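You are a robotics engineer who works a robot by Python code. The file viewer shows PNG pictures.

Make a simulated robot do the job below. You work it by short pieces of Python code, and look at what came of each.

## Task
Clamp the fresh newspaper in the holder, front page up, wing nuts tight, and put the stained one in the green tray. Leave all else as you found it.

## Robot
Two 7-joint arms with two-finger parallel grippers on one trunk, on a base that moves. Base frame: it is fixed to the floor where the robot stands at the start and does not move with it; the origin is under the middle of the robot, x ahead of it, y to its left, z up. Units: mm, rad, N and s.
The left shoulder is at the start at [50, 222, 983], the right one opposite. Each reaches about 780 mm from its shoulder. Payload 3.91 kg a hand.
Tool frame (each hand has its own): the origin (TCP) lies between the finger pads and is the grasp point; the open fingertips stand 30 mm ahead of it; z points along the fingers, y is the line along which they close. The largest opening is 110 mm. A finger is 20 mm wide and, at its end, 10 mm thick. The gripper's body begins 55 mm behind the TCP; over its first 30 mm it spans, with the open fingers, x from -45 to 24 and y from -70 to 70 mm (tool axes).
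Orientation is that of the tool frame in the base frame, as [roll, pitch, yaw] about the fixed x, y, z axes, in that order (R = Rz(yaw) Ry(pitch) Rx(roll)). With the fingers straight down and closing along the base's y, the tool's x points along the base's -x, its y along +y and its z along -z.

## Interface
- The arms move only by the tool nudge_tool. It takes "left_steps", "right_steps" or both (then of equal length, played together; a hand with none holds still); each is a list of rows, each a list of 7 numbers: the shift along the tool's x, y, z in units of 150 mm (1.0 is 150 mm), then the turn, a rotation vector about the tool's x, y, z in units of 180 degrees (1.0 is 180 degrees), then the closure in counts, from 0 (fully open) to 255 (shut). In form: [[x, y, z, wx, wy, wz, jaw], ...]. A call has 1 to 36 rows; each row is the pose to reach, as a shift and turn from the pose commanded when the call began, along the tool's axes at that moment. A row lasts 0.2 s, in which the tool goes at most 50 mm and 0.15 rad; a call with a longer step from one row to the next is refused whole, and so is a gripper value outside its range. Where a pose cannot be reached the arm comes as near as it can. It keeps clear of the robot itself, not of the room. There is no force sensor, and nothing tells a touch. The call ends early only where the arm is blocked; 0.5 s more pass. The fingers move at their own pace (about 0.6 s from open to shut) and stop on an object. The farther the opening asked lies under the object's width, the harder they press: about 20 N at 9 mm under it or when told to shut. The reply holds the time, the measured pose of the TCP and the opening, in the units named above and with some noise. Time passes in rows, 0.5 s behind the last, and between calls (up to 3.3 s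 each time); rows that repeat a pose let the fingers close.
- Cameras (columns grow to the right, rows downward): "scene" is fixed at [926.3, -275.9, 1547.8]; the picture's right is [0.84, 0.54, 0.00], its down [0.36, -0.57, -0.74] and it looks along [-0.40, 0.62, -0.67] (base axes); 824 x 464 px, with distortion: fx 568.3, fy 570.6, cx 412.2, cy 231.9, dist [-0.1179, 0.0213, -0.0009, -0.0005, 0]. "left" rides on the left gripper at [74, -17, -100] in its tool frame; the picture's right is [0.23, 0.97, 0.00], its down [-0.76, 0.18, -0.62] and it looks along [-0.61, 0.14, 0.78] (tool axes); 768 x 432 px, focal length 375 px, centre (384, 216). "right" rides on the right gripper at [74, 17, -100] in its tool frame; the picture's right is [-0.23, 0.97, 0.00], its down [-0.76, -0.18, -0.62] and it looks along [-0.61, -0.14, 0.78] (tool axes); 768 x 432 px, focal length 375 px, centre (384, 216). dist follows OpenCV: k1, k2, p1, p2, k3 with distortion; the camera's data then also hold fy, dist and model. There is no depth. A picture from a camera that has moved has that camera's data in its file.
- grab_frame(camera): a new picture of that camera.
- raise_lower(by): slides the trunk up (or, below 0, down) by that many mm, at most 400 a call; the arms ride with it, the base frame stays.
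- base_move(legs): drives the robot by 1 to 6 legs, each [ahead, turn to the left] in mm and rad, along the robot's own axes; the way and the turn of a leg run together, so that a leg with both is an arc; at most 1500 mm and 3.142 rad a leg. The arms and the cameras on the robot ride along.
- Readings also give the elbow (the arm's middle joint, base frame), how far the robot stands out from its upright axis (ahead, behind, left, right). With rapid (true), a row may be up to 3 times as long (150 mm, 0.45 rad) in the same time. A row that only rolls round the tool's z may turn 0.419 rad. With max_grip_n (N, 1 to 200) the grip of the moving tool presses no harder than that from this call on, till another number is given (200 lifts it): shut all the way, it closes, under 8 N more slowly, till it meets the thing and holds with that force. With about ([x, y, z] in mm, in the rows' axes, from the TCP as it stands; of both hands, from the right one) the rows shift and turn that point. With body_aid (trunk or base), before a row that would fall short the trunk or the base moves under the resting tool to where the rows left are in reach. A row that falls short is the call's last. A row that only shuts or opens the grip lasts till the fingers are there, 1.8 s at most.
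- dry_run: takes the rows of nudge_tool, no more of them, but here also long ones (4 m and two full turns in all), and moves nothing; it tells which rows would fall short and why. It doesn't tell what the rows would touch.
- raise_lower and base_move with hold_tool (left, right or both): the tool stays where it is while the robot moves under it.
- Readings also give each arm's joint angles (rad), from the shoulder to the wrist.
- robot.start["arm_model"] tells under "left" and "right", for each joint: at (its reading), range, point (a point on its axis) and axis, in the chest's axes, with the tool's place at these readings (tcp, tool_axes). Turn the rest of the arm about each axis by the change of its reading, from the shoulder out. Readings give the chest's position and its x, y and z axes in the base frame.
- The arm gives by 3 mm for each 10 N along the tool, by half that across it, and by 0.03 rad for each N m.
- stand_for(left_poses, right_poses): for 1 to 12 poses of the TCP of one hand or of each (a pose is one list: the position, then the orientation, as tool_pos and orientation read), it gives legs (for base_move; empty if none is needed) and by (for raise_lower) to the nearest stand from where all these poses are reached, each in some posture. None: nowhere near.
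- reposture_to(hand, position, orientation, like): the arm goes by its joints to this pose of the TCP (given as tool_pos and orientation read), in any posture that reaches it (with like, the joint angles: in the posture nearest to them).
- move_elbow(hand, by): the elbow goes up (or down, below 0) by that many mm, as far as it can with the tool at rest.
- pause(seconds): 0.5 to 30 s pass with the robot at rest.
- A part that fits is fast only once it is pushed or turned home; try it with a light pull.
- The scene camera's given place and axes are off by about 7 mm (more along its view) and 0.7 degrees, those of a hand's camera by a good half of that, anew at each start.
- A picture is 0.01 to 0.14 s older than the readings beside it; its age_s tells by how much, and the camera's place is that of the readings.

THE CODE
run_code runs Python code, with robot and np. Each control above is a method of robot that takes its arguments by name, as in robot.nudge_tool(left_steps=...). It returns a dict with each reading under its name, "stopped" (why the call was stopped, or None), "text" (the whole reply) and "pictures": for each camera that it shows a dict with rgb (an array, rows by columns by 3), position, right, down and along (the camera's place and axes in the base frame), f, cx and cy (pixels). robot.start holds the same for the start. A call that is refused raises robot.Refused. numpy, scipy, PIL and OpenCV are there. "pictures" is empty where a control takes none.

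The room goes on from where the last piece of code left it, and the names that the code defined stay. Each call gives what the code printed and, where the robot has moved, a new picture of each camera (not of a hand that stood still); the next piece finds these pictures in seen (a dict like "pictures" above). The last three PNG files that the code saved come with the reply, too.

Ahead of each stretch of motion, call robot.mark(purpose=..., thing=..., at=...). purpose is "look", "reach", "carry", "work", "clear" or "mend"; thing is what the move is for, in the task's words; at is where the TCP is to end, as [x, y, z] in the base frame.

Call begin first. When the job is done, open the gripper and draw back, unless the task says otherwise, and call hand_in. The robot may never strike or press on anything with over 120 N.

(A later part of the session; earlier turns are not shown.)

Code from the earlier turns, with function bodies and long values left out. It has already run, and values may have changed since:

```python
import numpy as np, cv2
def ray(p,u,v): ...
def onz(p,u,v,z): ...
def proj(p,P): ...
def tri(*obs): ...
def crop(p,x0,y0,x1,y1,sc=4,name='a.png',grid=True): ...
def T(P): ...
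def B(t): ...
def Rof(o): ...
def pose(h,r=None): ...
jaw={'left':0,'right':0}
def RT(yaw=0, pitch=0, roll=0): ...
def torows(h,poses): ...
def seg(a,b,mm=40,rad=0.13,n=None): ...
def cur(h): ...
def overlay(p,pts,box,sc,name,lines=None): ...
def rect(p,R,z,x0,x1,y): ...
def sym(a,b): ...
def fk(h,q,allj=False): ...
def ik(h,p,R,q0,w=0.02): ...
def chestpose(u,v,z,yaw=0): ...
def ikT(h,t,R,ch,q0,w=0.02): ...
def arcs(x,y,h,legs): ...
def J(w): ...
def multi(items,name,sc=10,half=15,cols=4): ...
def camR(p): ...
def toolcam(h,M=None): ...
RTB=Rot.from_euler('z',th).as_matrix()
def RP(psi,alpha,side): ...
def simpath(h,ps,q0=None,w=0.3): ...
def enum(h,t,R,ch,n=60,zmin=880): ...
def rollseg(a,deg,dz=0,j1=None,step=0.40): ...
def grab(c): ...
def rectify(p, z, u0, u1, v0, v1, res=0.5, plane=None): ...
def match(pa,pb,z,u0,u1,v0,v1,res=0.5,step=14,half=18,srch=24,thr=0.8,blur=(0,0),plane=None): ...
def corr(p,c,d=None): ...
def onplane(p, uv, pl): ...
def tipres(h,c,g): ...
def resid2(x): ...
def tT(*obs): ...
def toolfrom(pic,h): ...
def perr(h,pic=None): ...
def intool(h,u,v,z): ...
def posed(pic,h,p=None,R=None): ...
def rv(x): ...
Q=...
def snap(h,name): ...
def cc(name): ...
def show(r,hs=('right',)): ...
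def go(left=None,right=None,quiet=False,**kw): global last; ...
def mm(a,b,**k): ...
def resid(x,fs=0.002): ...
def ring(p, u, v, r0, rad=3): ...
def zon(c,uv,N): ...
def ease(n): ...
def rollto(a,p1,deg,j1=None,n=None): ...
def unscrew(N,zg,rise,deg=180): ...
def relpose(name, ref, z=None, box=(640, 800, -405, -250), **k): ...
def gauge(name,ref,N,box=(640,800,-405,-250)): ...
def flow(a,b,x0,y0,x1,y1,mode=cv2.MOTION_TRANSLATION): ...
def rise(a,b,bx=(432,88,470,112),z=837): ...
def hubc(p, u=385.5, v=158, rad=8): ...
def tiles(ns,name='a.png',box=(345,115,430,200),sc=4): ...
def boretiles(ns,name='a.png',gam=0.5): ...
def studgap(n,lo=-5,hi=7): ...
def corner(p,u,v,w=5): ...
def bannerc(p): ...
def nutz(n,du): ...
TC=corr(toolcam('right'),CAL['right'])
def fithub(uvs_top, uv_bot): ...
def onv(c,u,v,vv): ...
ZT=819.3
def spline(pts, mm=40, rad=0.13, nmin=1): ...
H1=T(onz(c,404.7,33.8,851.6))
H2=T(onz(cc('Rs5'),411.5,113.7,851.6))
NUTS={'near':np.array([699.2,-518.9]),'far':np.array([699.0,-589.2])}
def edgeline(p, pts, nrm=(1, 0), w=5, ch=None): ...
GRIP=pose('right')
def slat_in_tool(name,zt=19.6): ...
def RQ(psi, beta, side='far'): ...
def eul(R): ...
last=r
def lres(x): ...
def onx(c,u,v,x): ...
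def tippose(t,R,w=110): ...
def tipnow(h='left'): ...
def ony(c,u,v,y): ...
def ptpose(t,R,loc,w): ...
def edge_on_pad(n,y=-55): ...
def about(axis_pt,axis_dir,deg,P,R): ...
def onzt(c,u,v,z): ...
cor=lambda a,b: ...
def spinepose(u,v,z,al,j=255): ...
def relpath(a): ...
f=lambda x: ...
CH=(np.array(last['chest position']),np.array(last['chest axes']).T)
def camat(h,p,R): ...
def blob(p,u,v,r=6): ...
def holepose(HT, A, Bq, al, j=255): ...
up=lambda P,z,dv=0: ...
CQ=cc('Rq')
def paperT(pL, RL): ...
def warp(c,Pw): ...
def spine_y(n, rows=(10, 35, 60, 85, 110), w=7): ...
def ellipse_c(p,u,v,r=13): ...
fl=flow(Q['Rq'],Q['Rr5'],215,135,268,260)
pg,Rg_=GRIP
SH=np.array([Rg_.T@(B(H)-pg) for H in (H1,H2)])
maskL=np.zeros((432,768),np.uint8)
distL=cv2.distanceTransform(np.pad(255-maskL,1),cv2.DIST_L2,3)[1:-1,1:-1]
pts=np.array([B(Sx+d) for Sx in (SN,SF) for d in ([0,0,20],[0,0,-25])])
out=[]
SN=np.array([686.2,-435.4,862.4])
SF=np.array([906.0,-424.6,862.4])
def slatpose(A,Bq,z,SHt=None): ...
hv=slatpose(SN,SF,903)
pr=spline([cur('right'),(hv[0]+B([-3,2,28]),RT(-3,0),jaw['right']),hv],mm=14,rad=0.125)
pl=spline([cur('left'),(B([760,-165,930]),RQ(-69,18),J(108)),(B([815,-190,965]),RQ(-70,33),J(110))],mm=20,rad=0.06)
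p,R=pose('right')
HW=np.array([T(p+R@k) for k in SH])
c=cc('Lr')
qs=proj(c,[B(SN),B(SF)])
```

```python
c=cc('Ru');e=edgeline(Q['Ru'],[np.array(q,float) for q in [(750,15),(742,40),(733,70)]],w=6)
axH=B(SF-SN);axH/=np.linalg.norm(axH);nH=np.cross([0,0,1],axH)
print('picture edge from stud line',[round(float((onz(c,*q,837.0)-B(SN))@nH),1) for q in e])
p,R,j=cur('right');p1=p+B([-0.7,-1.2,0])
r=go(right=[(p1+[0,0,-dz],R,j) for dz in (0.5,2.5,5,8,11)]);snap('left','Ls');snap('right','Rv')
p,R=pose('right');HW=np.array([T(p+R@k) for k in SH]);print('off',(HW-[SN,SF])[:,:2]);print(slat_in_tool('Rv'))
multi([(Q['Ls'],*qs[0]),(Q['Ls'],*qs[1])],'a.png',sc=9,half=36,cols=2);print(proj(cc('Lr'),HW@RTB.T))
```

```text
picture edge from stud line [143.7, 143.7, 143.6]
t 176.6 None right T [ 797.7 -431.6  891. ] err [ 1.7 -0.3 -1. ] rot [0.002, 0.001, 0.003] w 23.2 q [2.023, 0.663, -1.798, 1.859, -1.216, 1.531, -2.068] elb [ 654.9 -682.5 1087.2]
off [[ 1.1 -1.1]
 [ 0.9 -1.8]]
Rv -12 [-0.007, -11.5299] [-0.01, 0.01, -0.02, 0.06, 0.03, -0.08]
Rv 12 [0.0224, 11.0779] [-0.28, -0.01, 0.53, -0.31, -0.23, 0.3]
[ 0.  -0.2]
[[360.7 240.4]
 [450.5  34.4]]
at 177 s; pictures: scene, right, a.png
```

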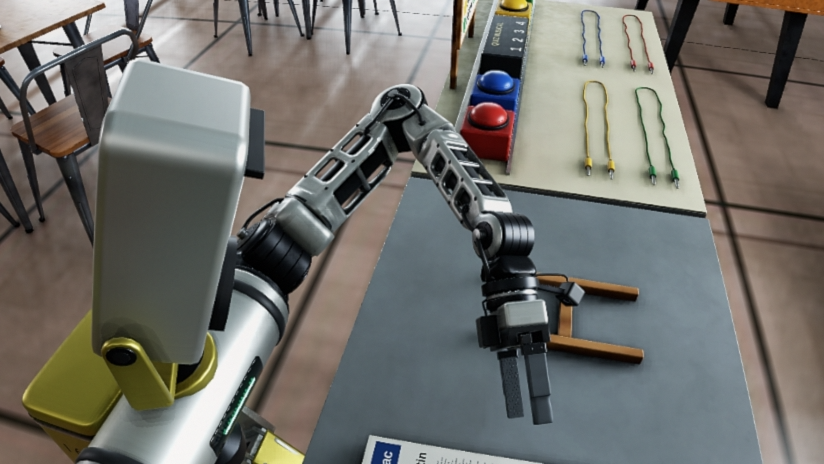

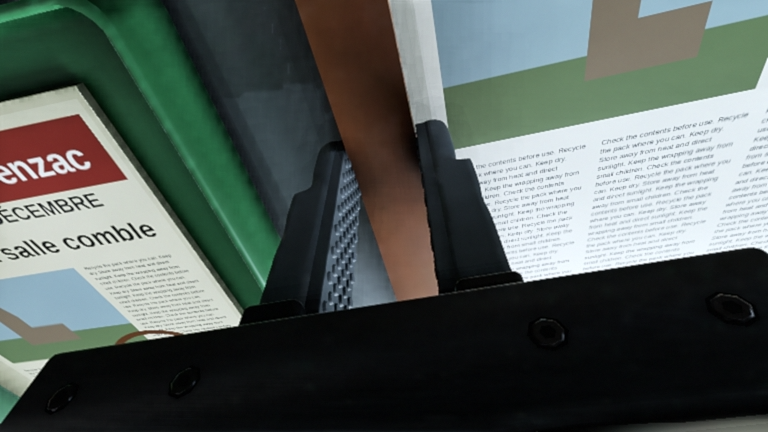

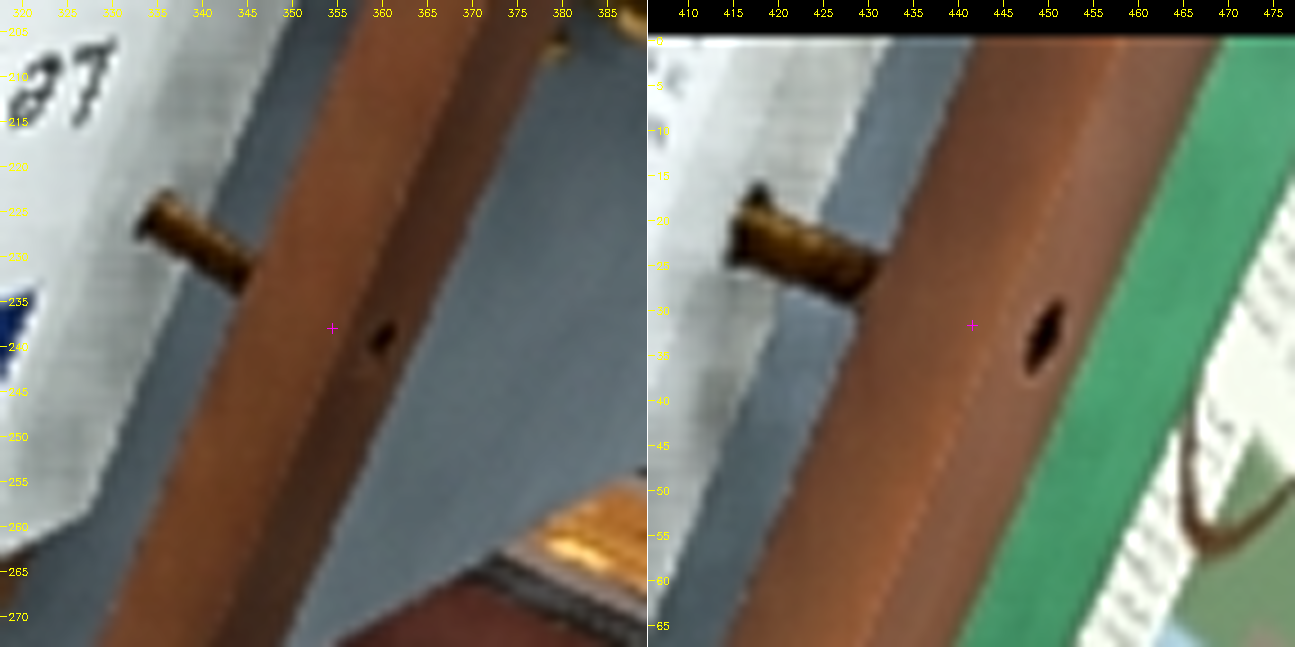

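```python
p,R,j=cur('right');p1=p+B([-0.3,0.8,0])
ps=[(np.r_[p1[:2],z],R,j) for z in (887,881,876,873,871.5)]
r=go(right=ps);snap('left','Lt');snap('right','Rw')
multi([(Q['Lt'],*qs[0]),(Q['Lt'],*qs[1])],'a.png',sc=9,half=36,cols=2)
```

```text
t 177.9 None right T [ 795.4 -430.9  872. ] err [-0.3 -0.4  0.5] rot [0.004, 0.003, 0.002] w 23.2 q [1.986, 0.665, -1.815, 1.881, -1.255, 1.496, -2.054] elb [ 656.7 -682.6 1079.8]
at 178 s; pictures: scene, right, a.png
```

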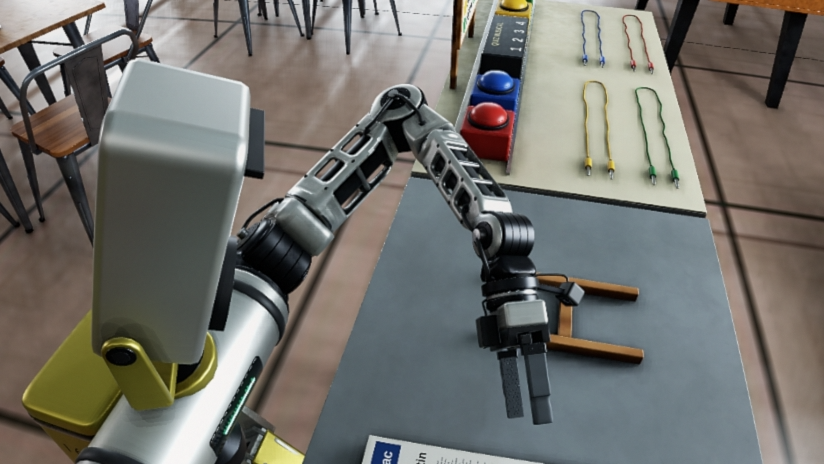

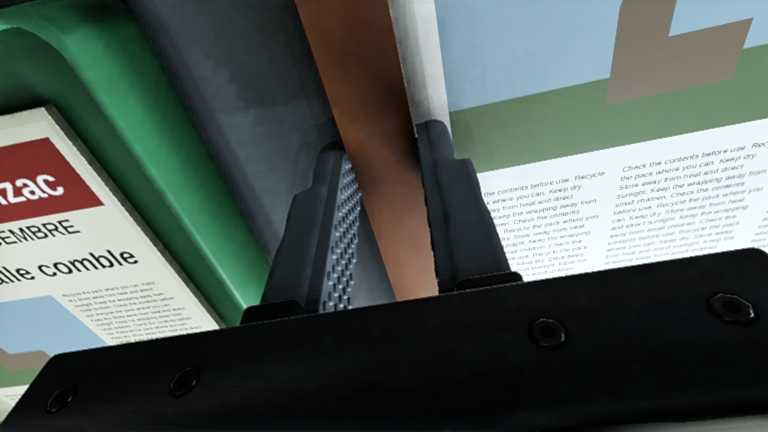

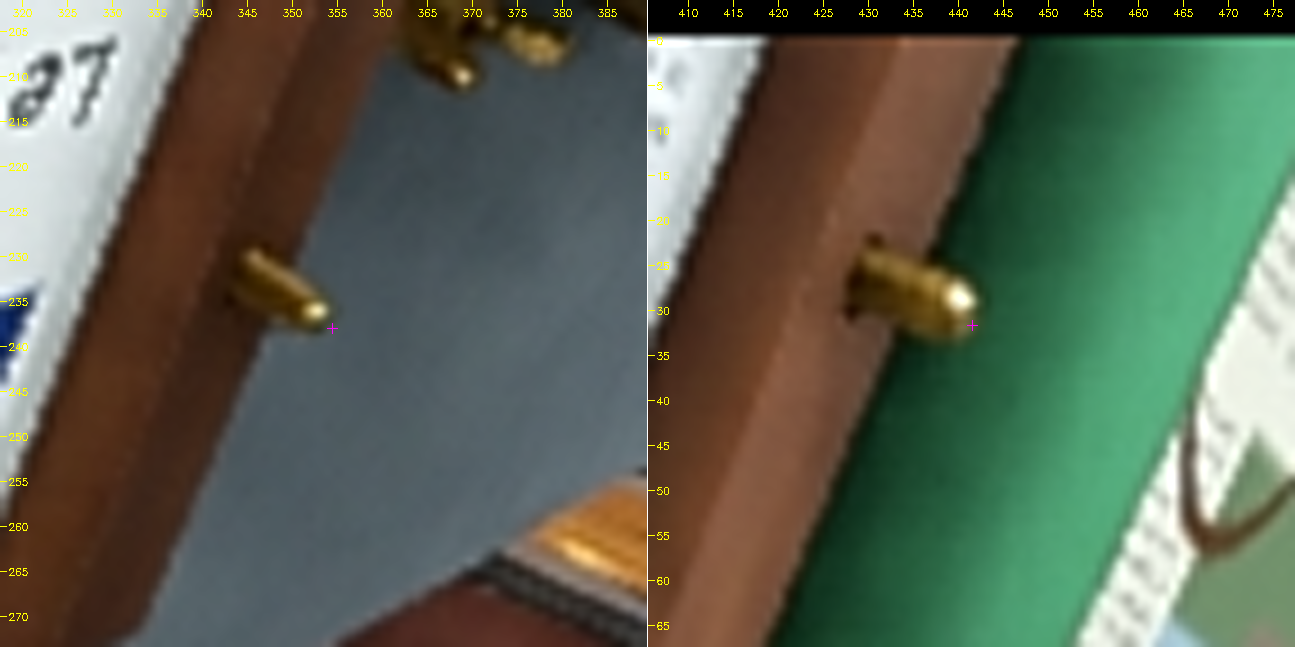

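```python
p,R,j=cur('right');o=(p+[0,0,0.5],R,J(42))
robot.mark(purpose='reach',thing='near wing nut',at=B([*NUTS['near'],855]).tolist())
R0=RT(0,0);n=NUTS['near']+[-0.8,0]
ps=[o]+spline([o,(p+[0,0,28],R,J(46)),(B([750,-475,912]),R0,J(50)),(B([n[0]+3,n[1]+3,895]),R0,J(50)),(B([*n,868]),R0,J(50)),(B([*n,855]),R0,J(50))],mm=24)
r=go(right=ps);snap('right','Rx');hb=hubc(Q['Rx'],386,161);print(hb,onz(TC,*hb[:2],pose('right')[0][2]-ZT-10))
crop(Q['Rx'],320,100,460,210,6,'a.png')
```

```text
t 180.7 None right T [ 699.1 -519.2  853.2] err [ 0.7 -0.3 -1.8] rot [-0.002, -0.002, -0.004] w 49.2 q [2.025, 1.131, -1.829, 2.327, -1.328, 1.553, -2.004] elb [ 560.4 -773.3 1041.6]
[386.6 165.7   1. ] [-1.  -0.1 23.9]
at 181 s; pictures: scene, right, a.png
```

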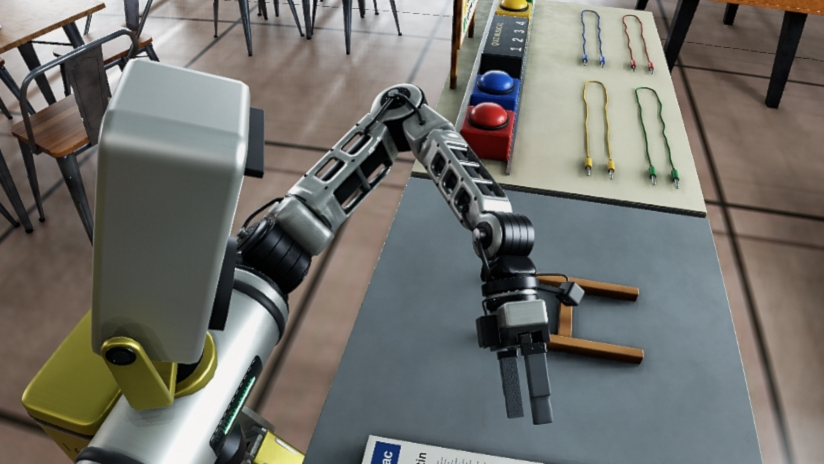

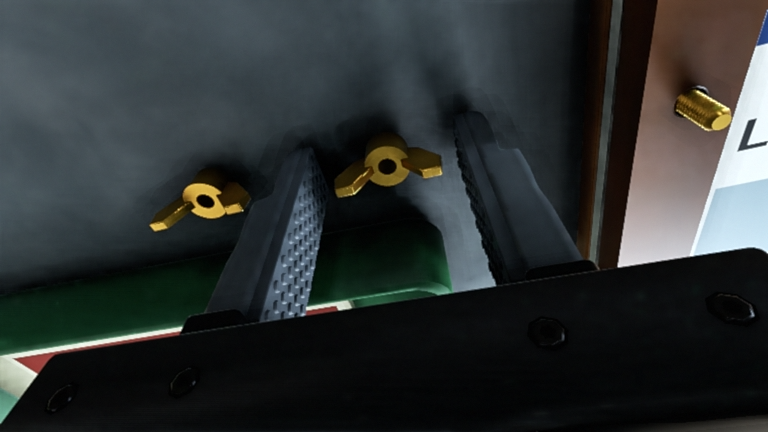

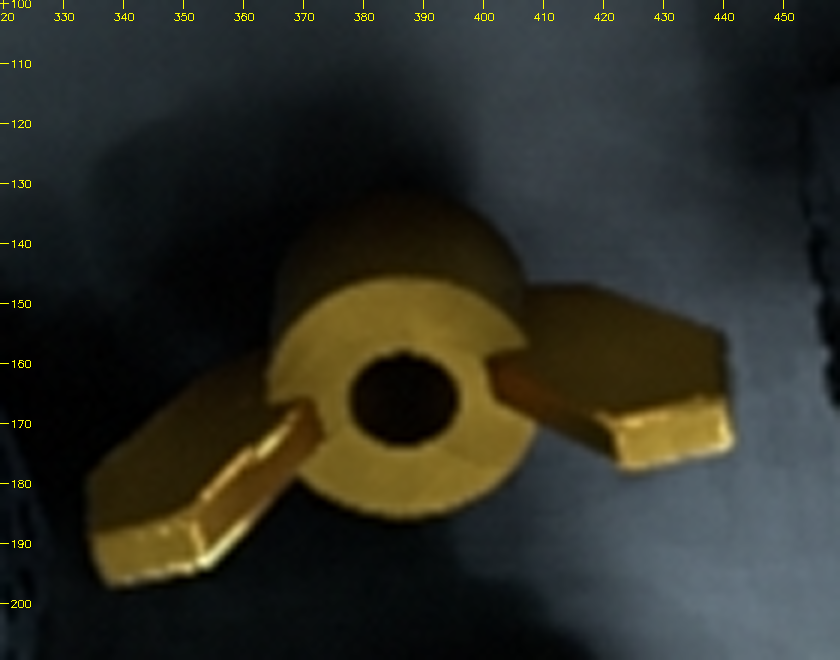

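```python
p,R,j=cur('right');g=(p+B([0.5,0.2,0.5]),R,J(24))
r=go(right=[(g[0],R,j),g]);ZH=pose('right')[0][2]-ZT-10;snap('right','Rx2');print(ZH,hubc(Q['Rx2'],386,163))
assert abs(r['right_gripper_width']-36.7)<1
robot.mark(purpose='carry',thing='near wing nut',at=B([SN[0],SN[1],891]).tolist())
hv=(B([SN[0]-0.5,SN[1],862.4+ZH+10+19]),R,J(24))
r=go(right=spline([g,(g[0]+B([-1,5,35]),R,J(24)),(B([690,-470,916]),R,J(24)),hv],mm=22));snap('right','Ry')
hb=hubc(Q['Ry'],386,163);print(hb,onz(TC,*hb[:2],ZH))
crop(Q['Ry'],330,90,450,200,9,'a.png')
```

```text
t 181.4 None right T [ 699.2 -518.5  854. ] err [ 0.3  0.2 -1.5] rot [-0.001, -0.002, -0.004] w 36.7 q [2.061, 1.121, -1.868, 2.321, -1.318, 1.539, -2.007] elb [ 562.  -771.3 1045.7]
24.700000000000045 [385.6 162.5   1. ]
t 183.2 None right T [ 684.2 -433.4  917. ] err [-1.5  2.   0.9] rot [-0.001, -0.002, -0.004] w 36.7 q [2.176, 0.805, -1.717, 2.255, -1.065, 1.541, -1.759] elb [ 613.6 -716.8 1104.5]
[385.2 162.5   1. ] [-0.1 -0.4 24.7]
at 183 s; pictures: scene, right, a.png
```

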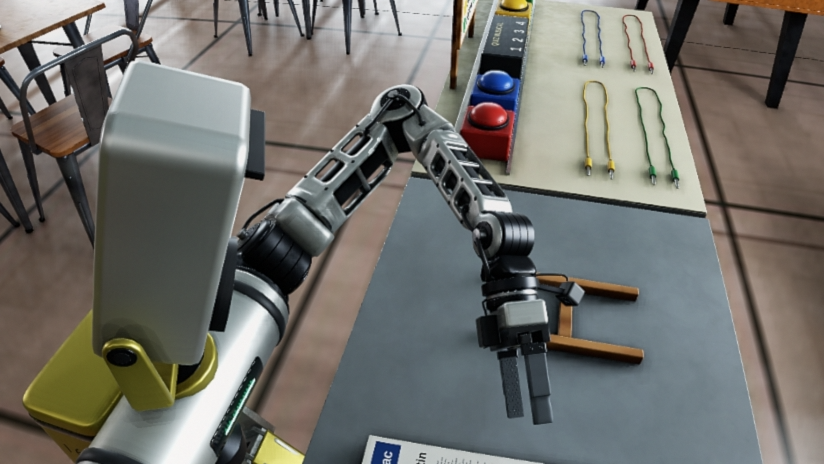

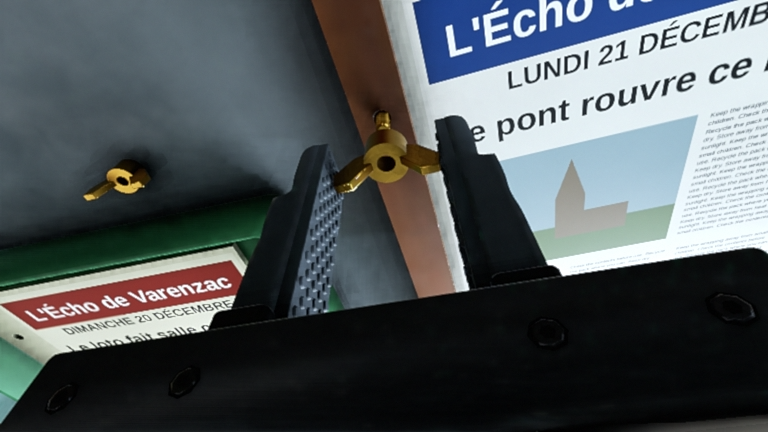

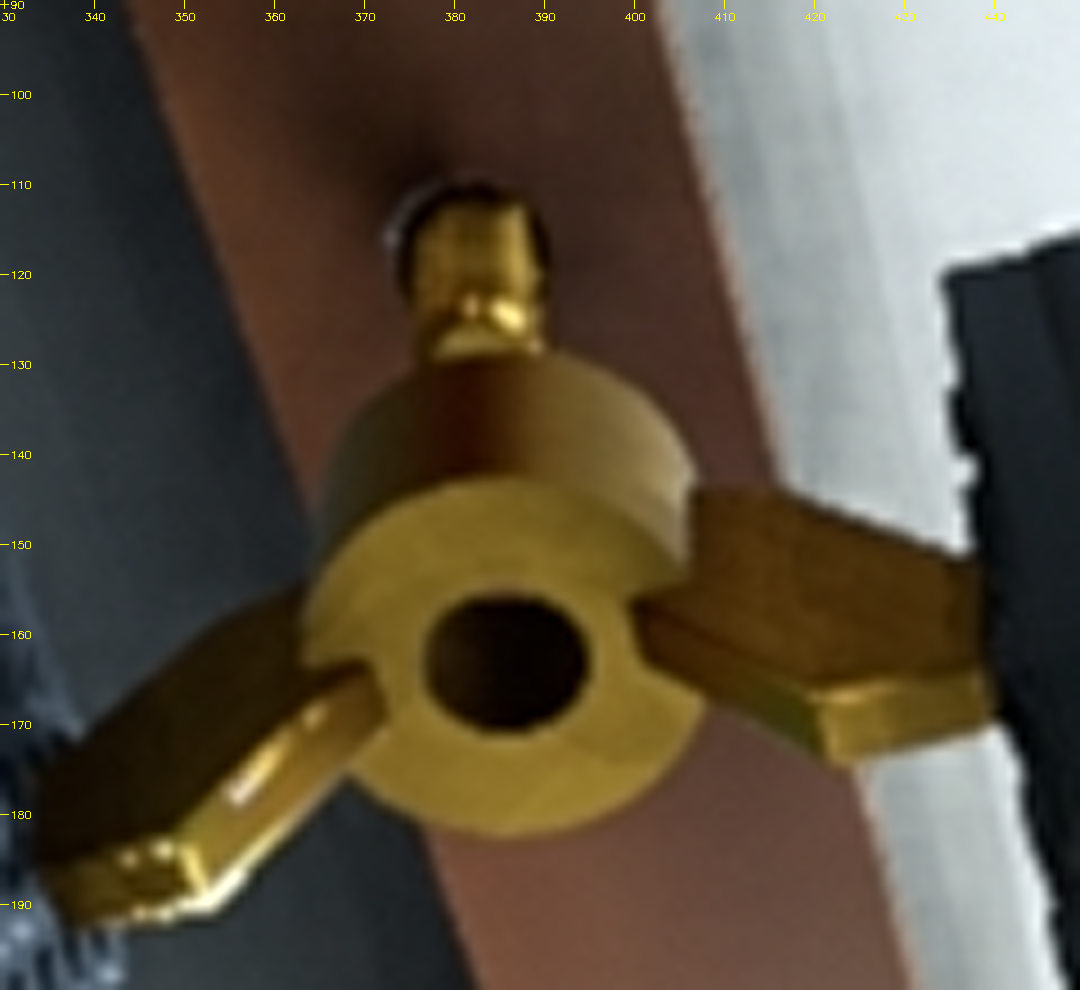

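```python
def stud_world(n,uv): return T(onz(cc(n),*uv,862.4))
def nut_world(n,ZH):
    hb=hubc(Q[n],386,163);k=onz(TC,*hb[:2],ZH)+[0,0,10];p,R=Q[n]['tool'];return T(p+R@k)
def shift_by_print(ref,n,box):
    M=match(cc(ref),cc(n),837.0,*box,step=6,thr=0.85);d=np.array([m[2] for m in M]);w=1/(20+abs(d[:,1]+410))**2
    A=np.c_[np.ones(len(d)),d[:,1]+432];ok=np.linalg.norm(d[:,2:4]-np.median(d[:,2:4],0),axis=1)<1.5
    f=np.linalg.lstsq(A[ok],d[ok,2:4],rcond=None)[0];print('  print shift',ok.sum(),np.round(np.median(d[:,2:4],0),2).tolist(),'at stud',np.round(f[0],2).tolist());return f[0]
SW=stud_world('Ry',(383.2,129.6));NW=nut_world('Ry',ZH);print(SW,T(onz(cc('Ry'),382,118.3,851.6)),NW)
d=(SW-NW)[:2];p,R,j=cur('right')
a=(B([*(T(p)[:2]+0.6*d),862.4+ZH+10+2.5]),R,j)
r=go(right=spline([cur('right'),a],mm=6));snap('right','Ry2')
sh=shift_by_print('Ry','Ry2',(645,760,-405,-300));NW=nut_world('Ry2',ZH);d=SW[:2]+sh-NW[:2];print(NW,'needed',np.round(d,2).tolist())
crop(Q['Ry2'],330,90,450,200,9,'a.png')
```

```text
[ 686.  -434.8  862.4] [ 685.7 -435.3  851.6] [ 684.4 -433.8  882.3]
t 184.3 None right T [ 687.9 -435.2  897.9] err [ 1.3  0.8 -1.7] rot [-0.002, -0.002, -0.004] w 36.7 q [2.136, 0.81, -1.742, 2.271, -1.121, 1.513, -1.758] elb [ 616.  -716.9 1092.1]
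  print shift 124 [-0.82, -1.07] at stud [-0.62, -0.27]
[ 688.  -435.5  863.2] needed [-2.62, 0.38]
at 184 s; pictures: scene, right, a.png
```

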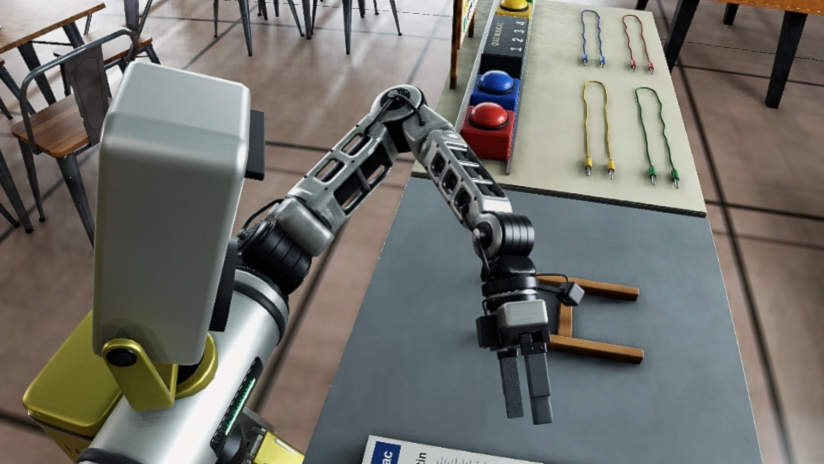

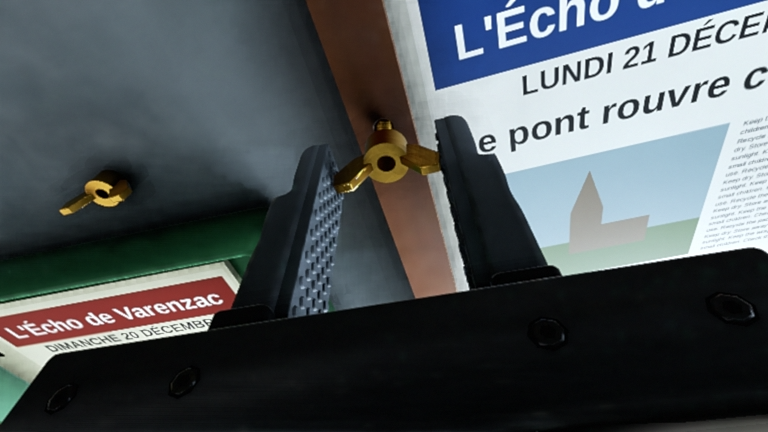

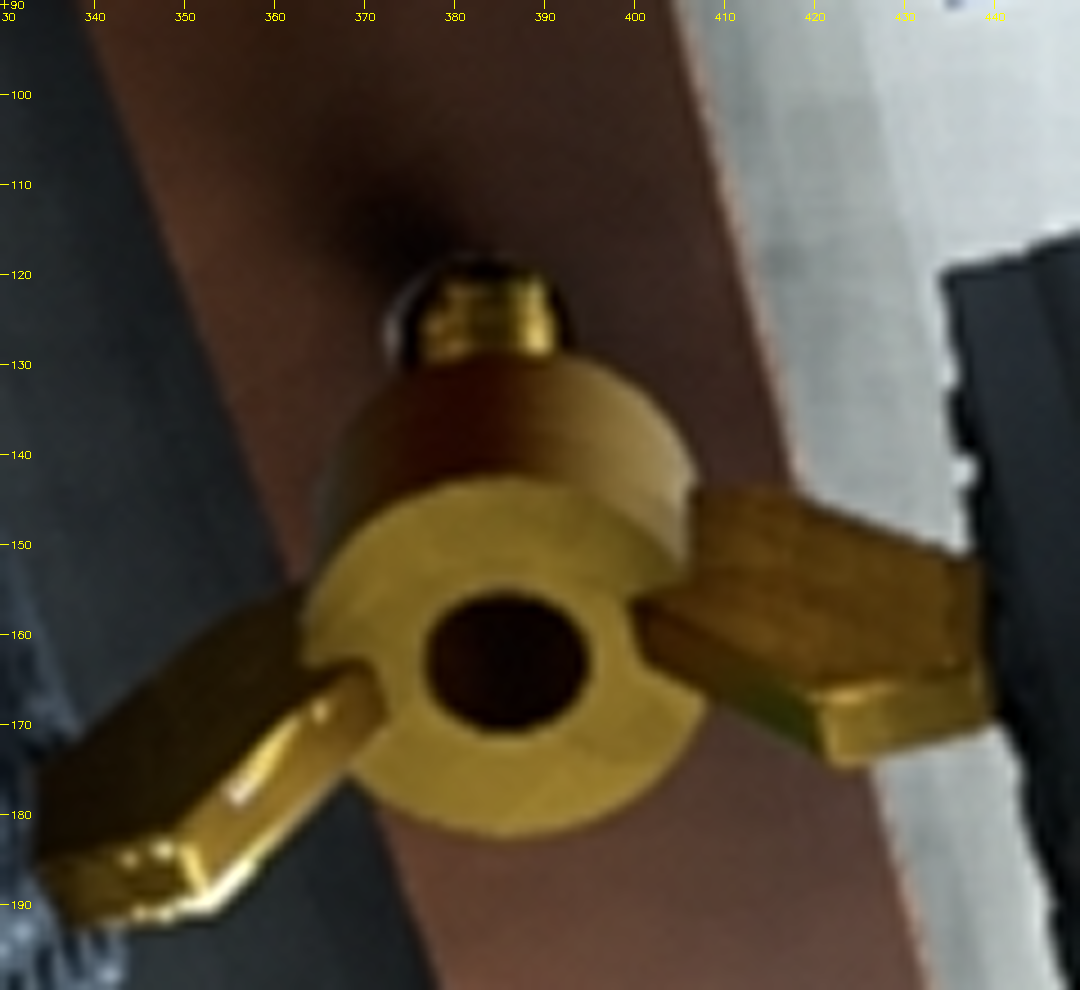

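```python
print(T(onz(cc('Ry2'),382.7,126.7,851.6)))
p,R,j=cur('right');a=(p+B([-2.2,0.4,0.6]),R,j)
r=go(right=[a,a]);snap('right','Ry3')
sh=shift_by_print('Ry','Ry3',(645,760,-405,-300));NW=nut_world('Ry3',ZH);d=SW[:2]+sh-NW[:2];print(NW,'needed',np.round(d,2).tolist())
crop(Q['Ry3'],330,90,450,200,9,'a.png')
```

```text
[ 684.5 -435.7  851.6]
t 184.8 None right T [ 685.4 -434.8  900.5] err [1.  0.9 0.3] rot [-0.001, -0.002, -0.004] w 36.7 q [2.14, 0.81, -1.738, 2.278, -1.115, 1.513, -1.751] elb [ 617.4 -713.4 1096. ]
  print shift 128 [0.05, -0.68] at stud [0.04, -0.68]
[ 685.6 -435.   865.8] needed [0.5, -0.48]
at 185 s; pictures: scene, a.png
```

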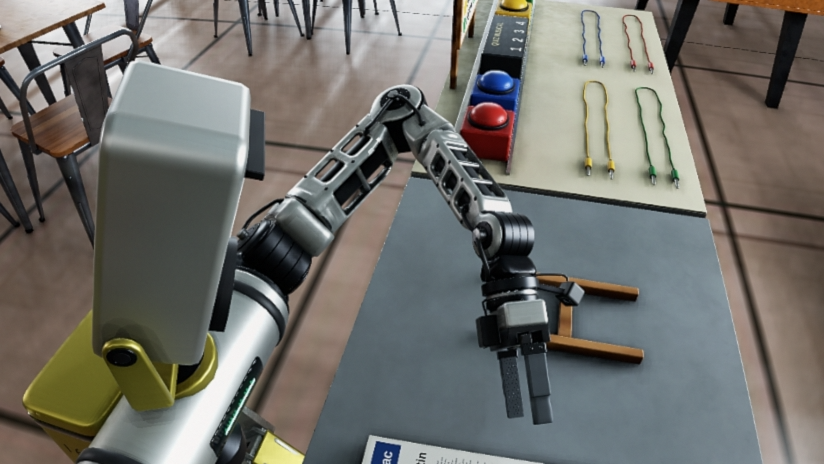

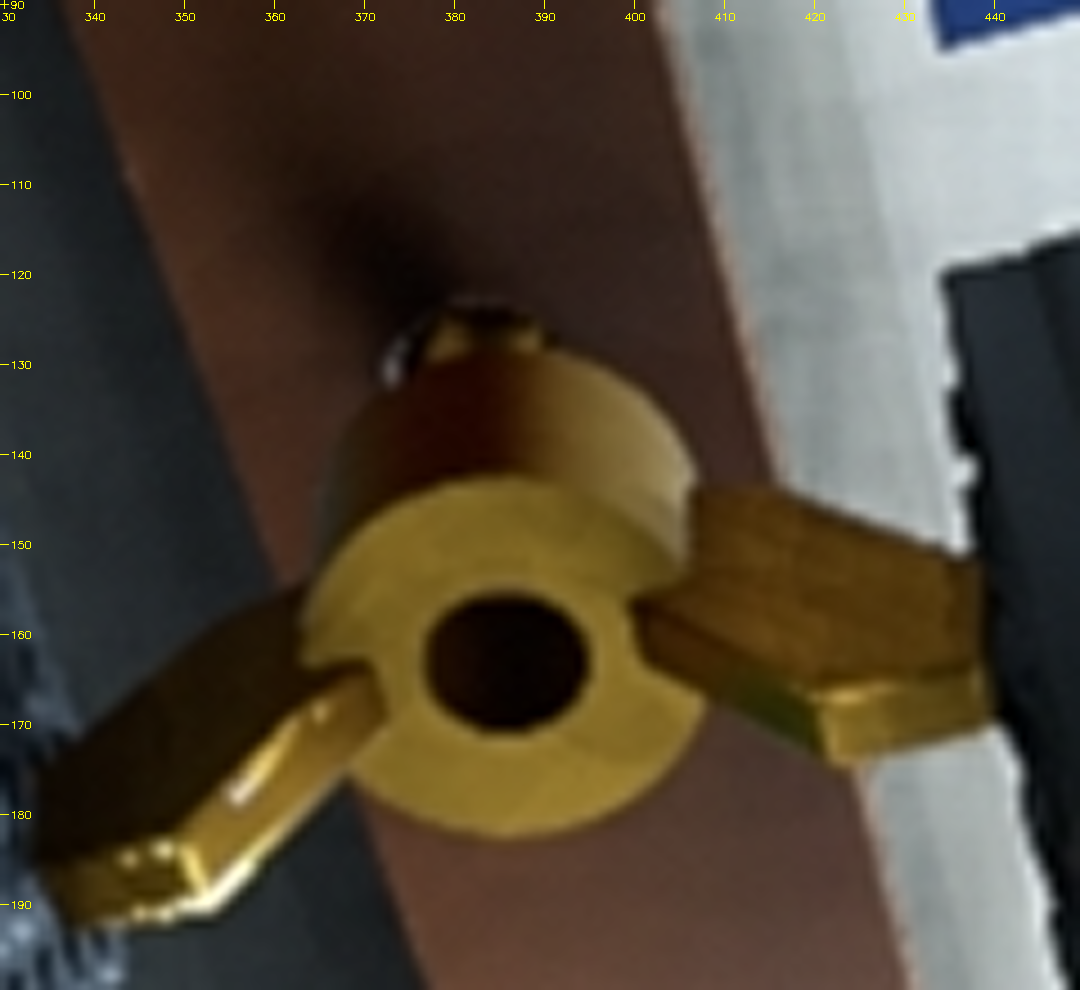

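```python
p,R,j=cur('right');p1=p+B([0.0,-0.5,0])
robot.mark(purpose='work',thing='near wing nut',at=B([SN[0],SN[1],886.5]).tolist())
r=go(right=[(np.r_[p1[:2],z],R,j) for z in (898.5,896,893,890.3)]);snap('right','Rz0');print(hubc(Q['Rz0'],386,163),nut_world('Rz0',ZH))
boretiles(['Ry3','Rz0','Rn1_7','Rn1_6'],gam=0.45)
```

```text
t 185.9 None right T [ 684.9 -433.8  894.1] err [0.5 2.3 3.8] rot [-0.005, -0.006, -0.004] w 36.7 q [2.122, 0.81, -1.745, 2.286, -1.138, 1.499, -1.744] elb [ 617.8 -717.  1093.8]
[384.5 165.4   1. ] [ 686.4 -434.6  859.4]
at 186 s; pictures: scene, right, a.png
```

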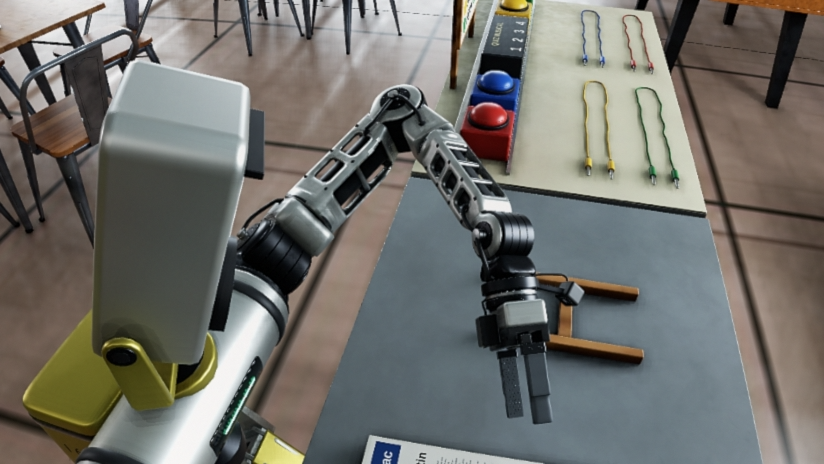

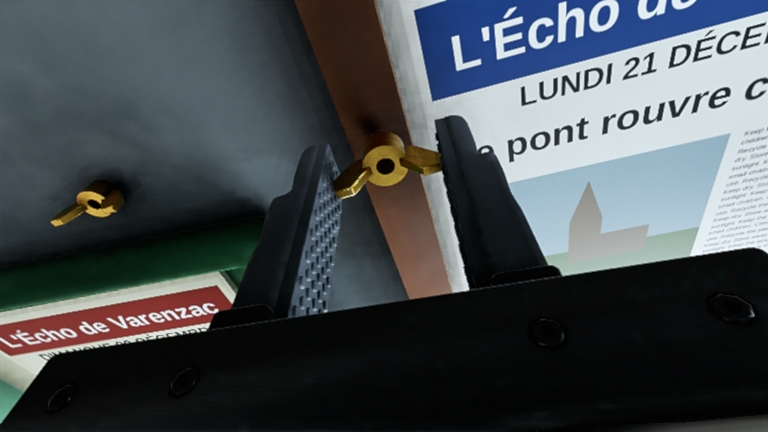

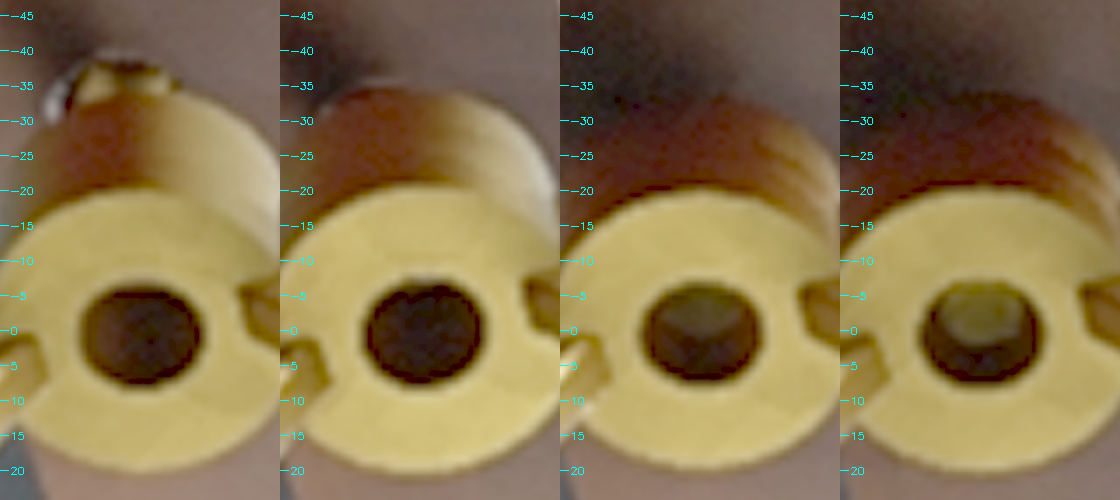

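```python
sh=shift_by_print('Ry','Rz0',(645,760,-405,-300));NW=nut_world('Rz0',22.7);print(NW,'needed',np.round(SW[:2]+sh-NW[:2],2).tolist())
def slat_v(n,us=(650,660,668,712,722,732)):
    c=cc(n);out=[]
    for off in (-12,12):
        Ps=[B([u,SN[1]+off+(u-SN[0])*0.049,851.6]) for u in us];e=edgeline(Q[n],proj(c,Ps),w=5)
        P=np.array([T(onz(c,*q,851.6)) for q in e]);out.append(np.median(P[:,1]-(P[:,0]-SN[0])*0.049))
    return np.round(out+[np.mean(out)],2).tolist()
for n,zh in (('Ry',ZH),('Ry2',ZH),('Ry3',ZH),('Rz0',22.7)): print(n,slat_v(n),nut_world(n,zh))
crop(Q['Rz0'],330,90,450,200,9,'a.png')
```

```text
print shift 125 [-0.61, -0.92] at stud [-0.62, -0.89]
[ 685.2 -434.3  861.4] needed [0.25, -1.36]
Ry [-447.46, -423.34, -435.4] [ 684.4 -433.8  882.3]
Ry2 [-447.31, -423.73, -435.52] [ 688.  -435.5  863.2]
Ry3 [-447.87, -424.07, -435.97] [ 685.6 -435.   865.8]
Rz0 [-448.17, -424.35, -436.26] [ 685.2 -434.3  861.4]
at 186 s; pictures: a.png
```

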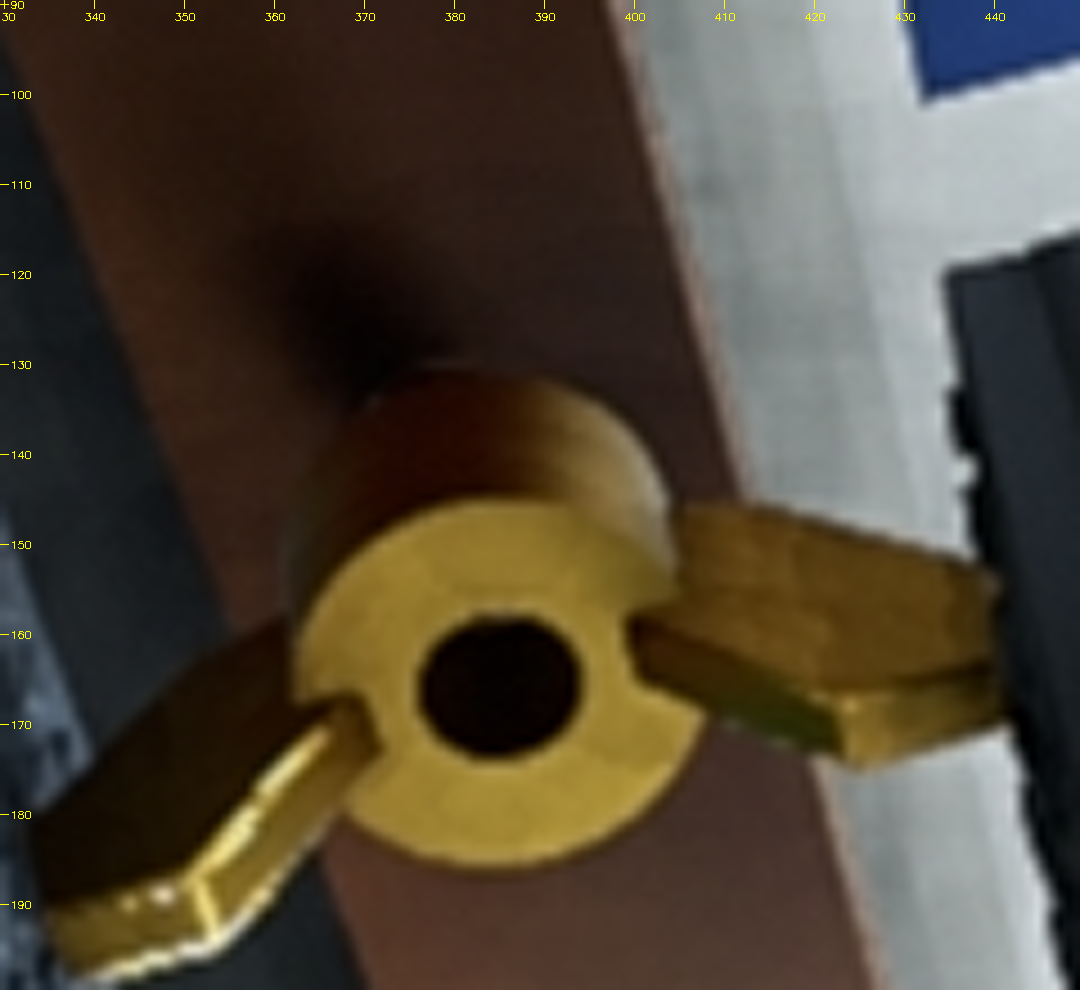

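```python
p,R,j=cur('right')
robot.mark(purpose='mend',thing='near wing nut',at=B([SN[0],SN[1],889]).tolist())
a=(np.r_[(p+B([0.3,-0.6,0]))[:2],895.0],R,j)
r=go(right=[(np.r_[p[:2],894.5],R,j),a]);snap('right','Rz1')
sh=shift_by_print('Ry','Rz1',(645,760,-405,-300));NW=nut_world('Rz1',22.7);print(hubc(Q['Rz1'],386,163),NW,'needed',np.round(SW[:2]+sh-NW[:2],2).tolist(),slat_v('Rz1'))
crop(Q['Rz1'],330,90,450,200,9,'a.png')
```

```text
t 186.6 None right T [ 686.2 -436.8  893.9] err [ 1.4 -0.1 -1.1] rot [-0.003, -0.003, -0.003] w 36.7 q [2.135, 0.817, -1.761, 2.29, -1.136, 1.496, -1.752] elb [ 614.7 -718.3 1098. ]
  print shift 123 [-0.81, -2.03] at stud [-0.69, -1.5]
[384.5 165.7   1. ] [ 686.4 -437.4  861.2] needed [-1.05, 1.13] [-448.45, -424.87, -436.66]
at 187 s; pictures: scene, right, a.png
```

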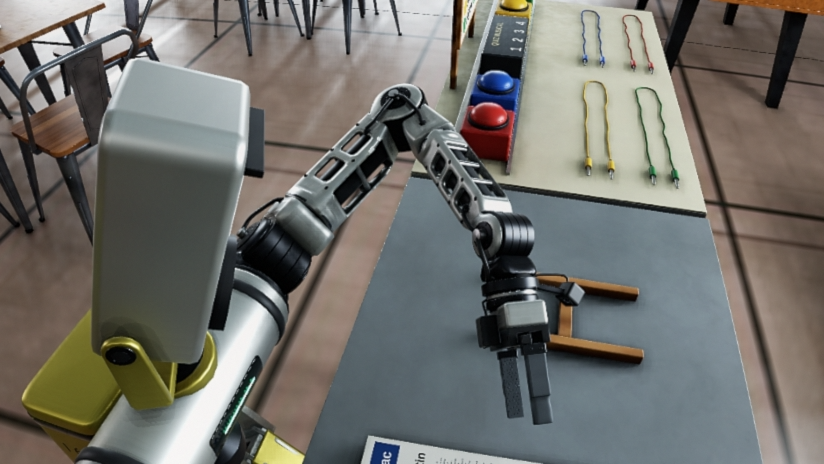

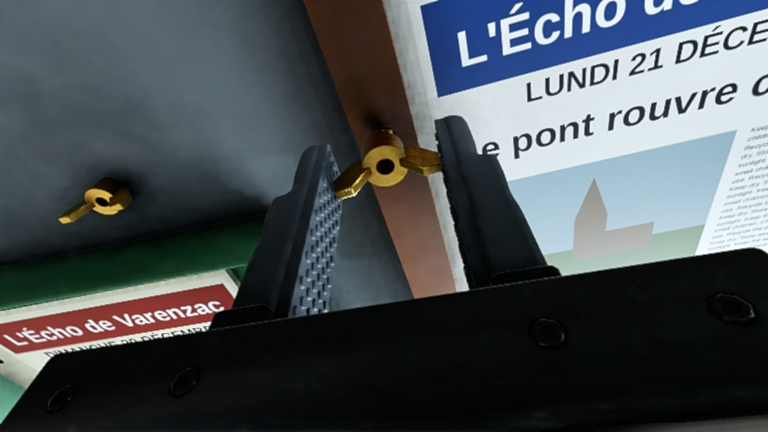

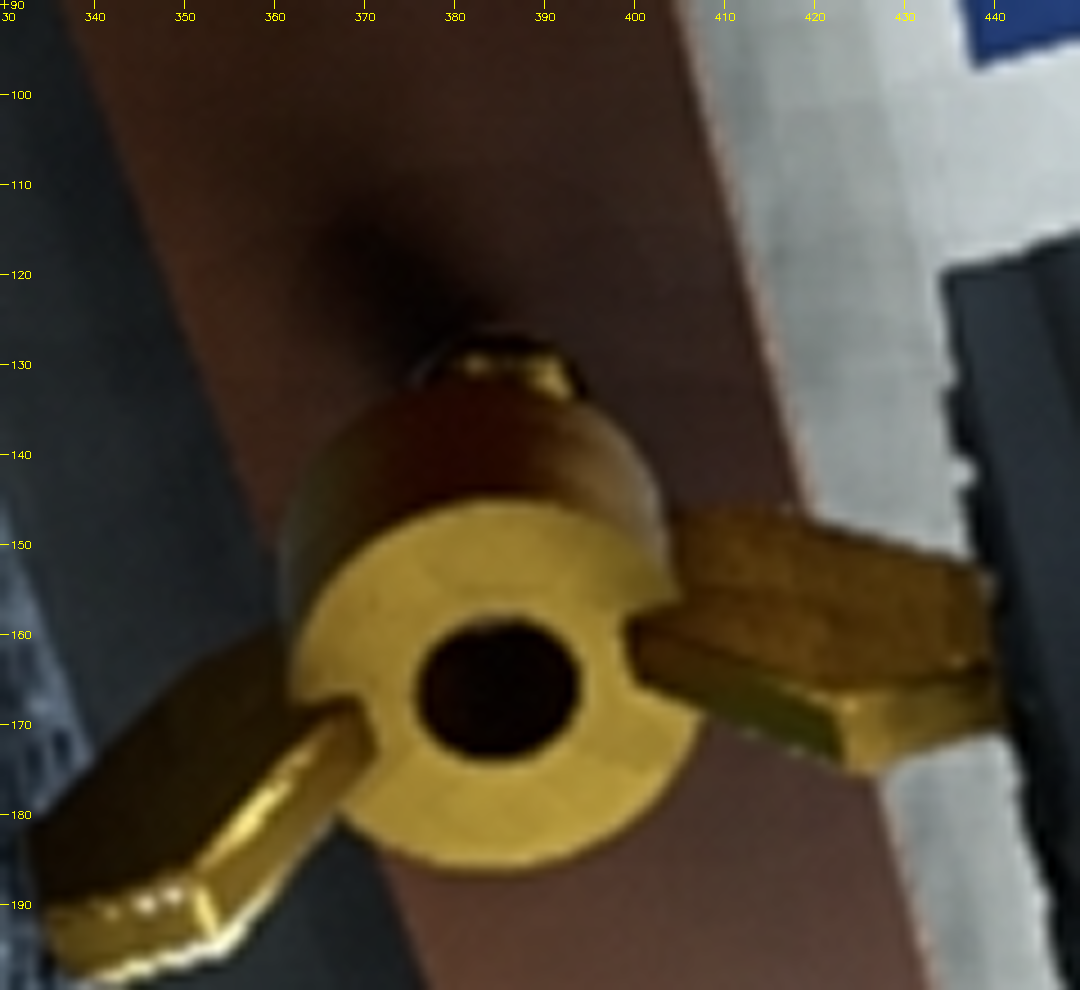

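```python
p,R,j=cur('right');t0=T(p)
ps=[(B([t0[0]+du,t0[1]+dv,z]),R,j) for du,dv,z in ((-0.6,0.3,893.8),(-1.0,0.9,893.3),(-1.0,1.5,893.0),(-1.0,2.0,892.8))]
r=go(right=ps);snap('right','Rz2')
sh=shift_by_print('Ry','Rz2',(645,760,-405,-300));NW=nut_world('Rz2',22.7);print(hubc(Q['Rz2'],386,163),NW,'needed',np.round(SW[:2]+sh-NW[:2],2).tolist(),slat_v('Rz2'))
crop(Q['Rz2'],330,90,450,200,9,'a.png')
```

```text
t 187.6 None right T [ 683.3 -434.4  892.9] err [-0.4  0.3  0.1] rot [-0.0, -0.005, -0.004] w 36.7 q [2.133, 0.808, -1.761, 2.297, -1.14, 1.489, -1.737] elb [ 619.4 -716.3 1099.1]
  print shift 126 [-2.35, -1.48] at stud [-2.37, -1.04]
[384.5 165.7   1. ] [ 683.6 -435.1  860.2] needed [0.05, -0.75] [-447.92, -424.27, -436.09]
at 188 s; pictures: scene, a.png
```

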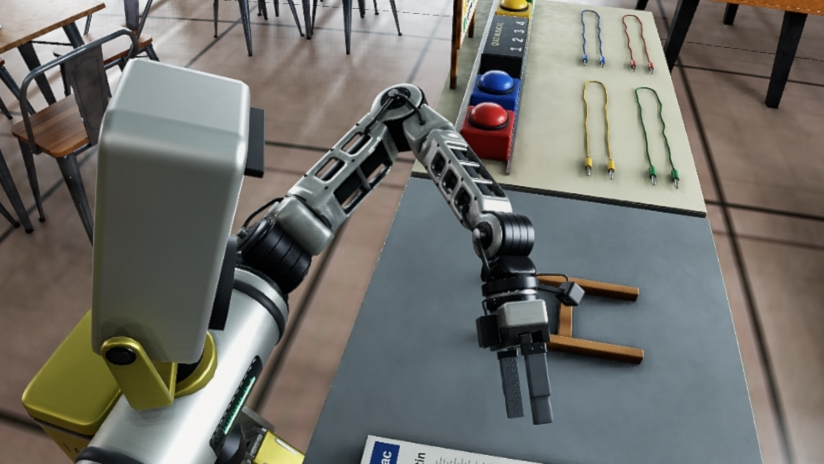

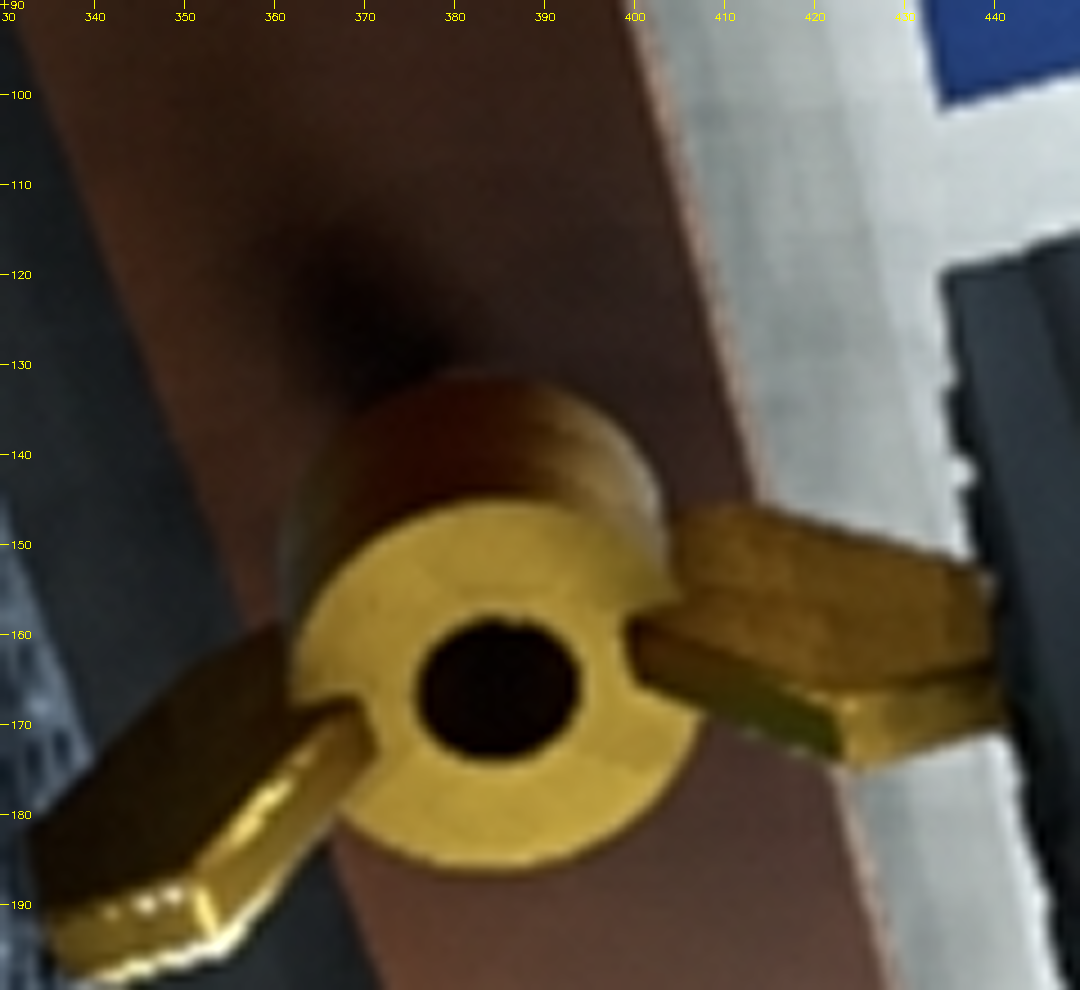

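```python
p,R,j=cur('right')
robot.mark(purpose='work',thing='near wing nut',at=np.r_[p[:2],886].tolist())
r=go(right=[(np.r_[p[:2],z],R,j) for z in (891,889,887.5)]);snap('right','Rz3');print(hubc(Q['Rz3'],386,163))
boretiles(['Rz2','Rz3','Rn1_7','Rn1_6'],gam=0.45)
```

```text
t 188.4 None right T [ 684.1 -434.5  887.6] err [0.3 0.3 0.1] rot [-0.001, -0.002, -0.004] w 36.7 q [2.121, 0.812, -1.768, 2.302, -1.154, 1.482, -1.737] elb [ 618.3 -713.8 1094.4]
[384.9 166.    1. ]
at 188 s; pictures: scene, right, a.png
```

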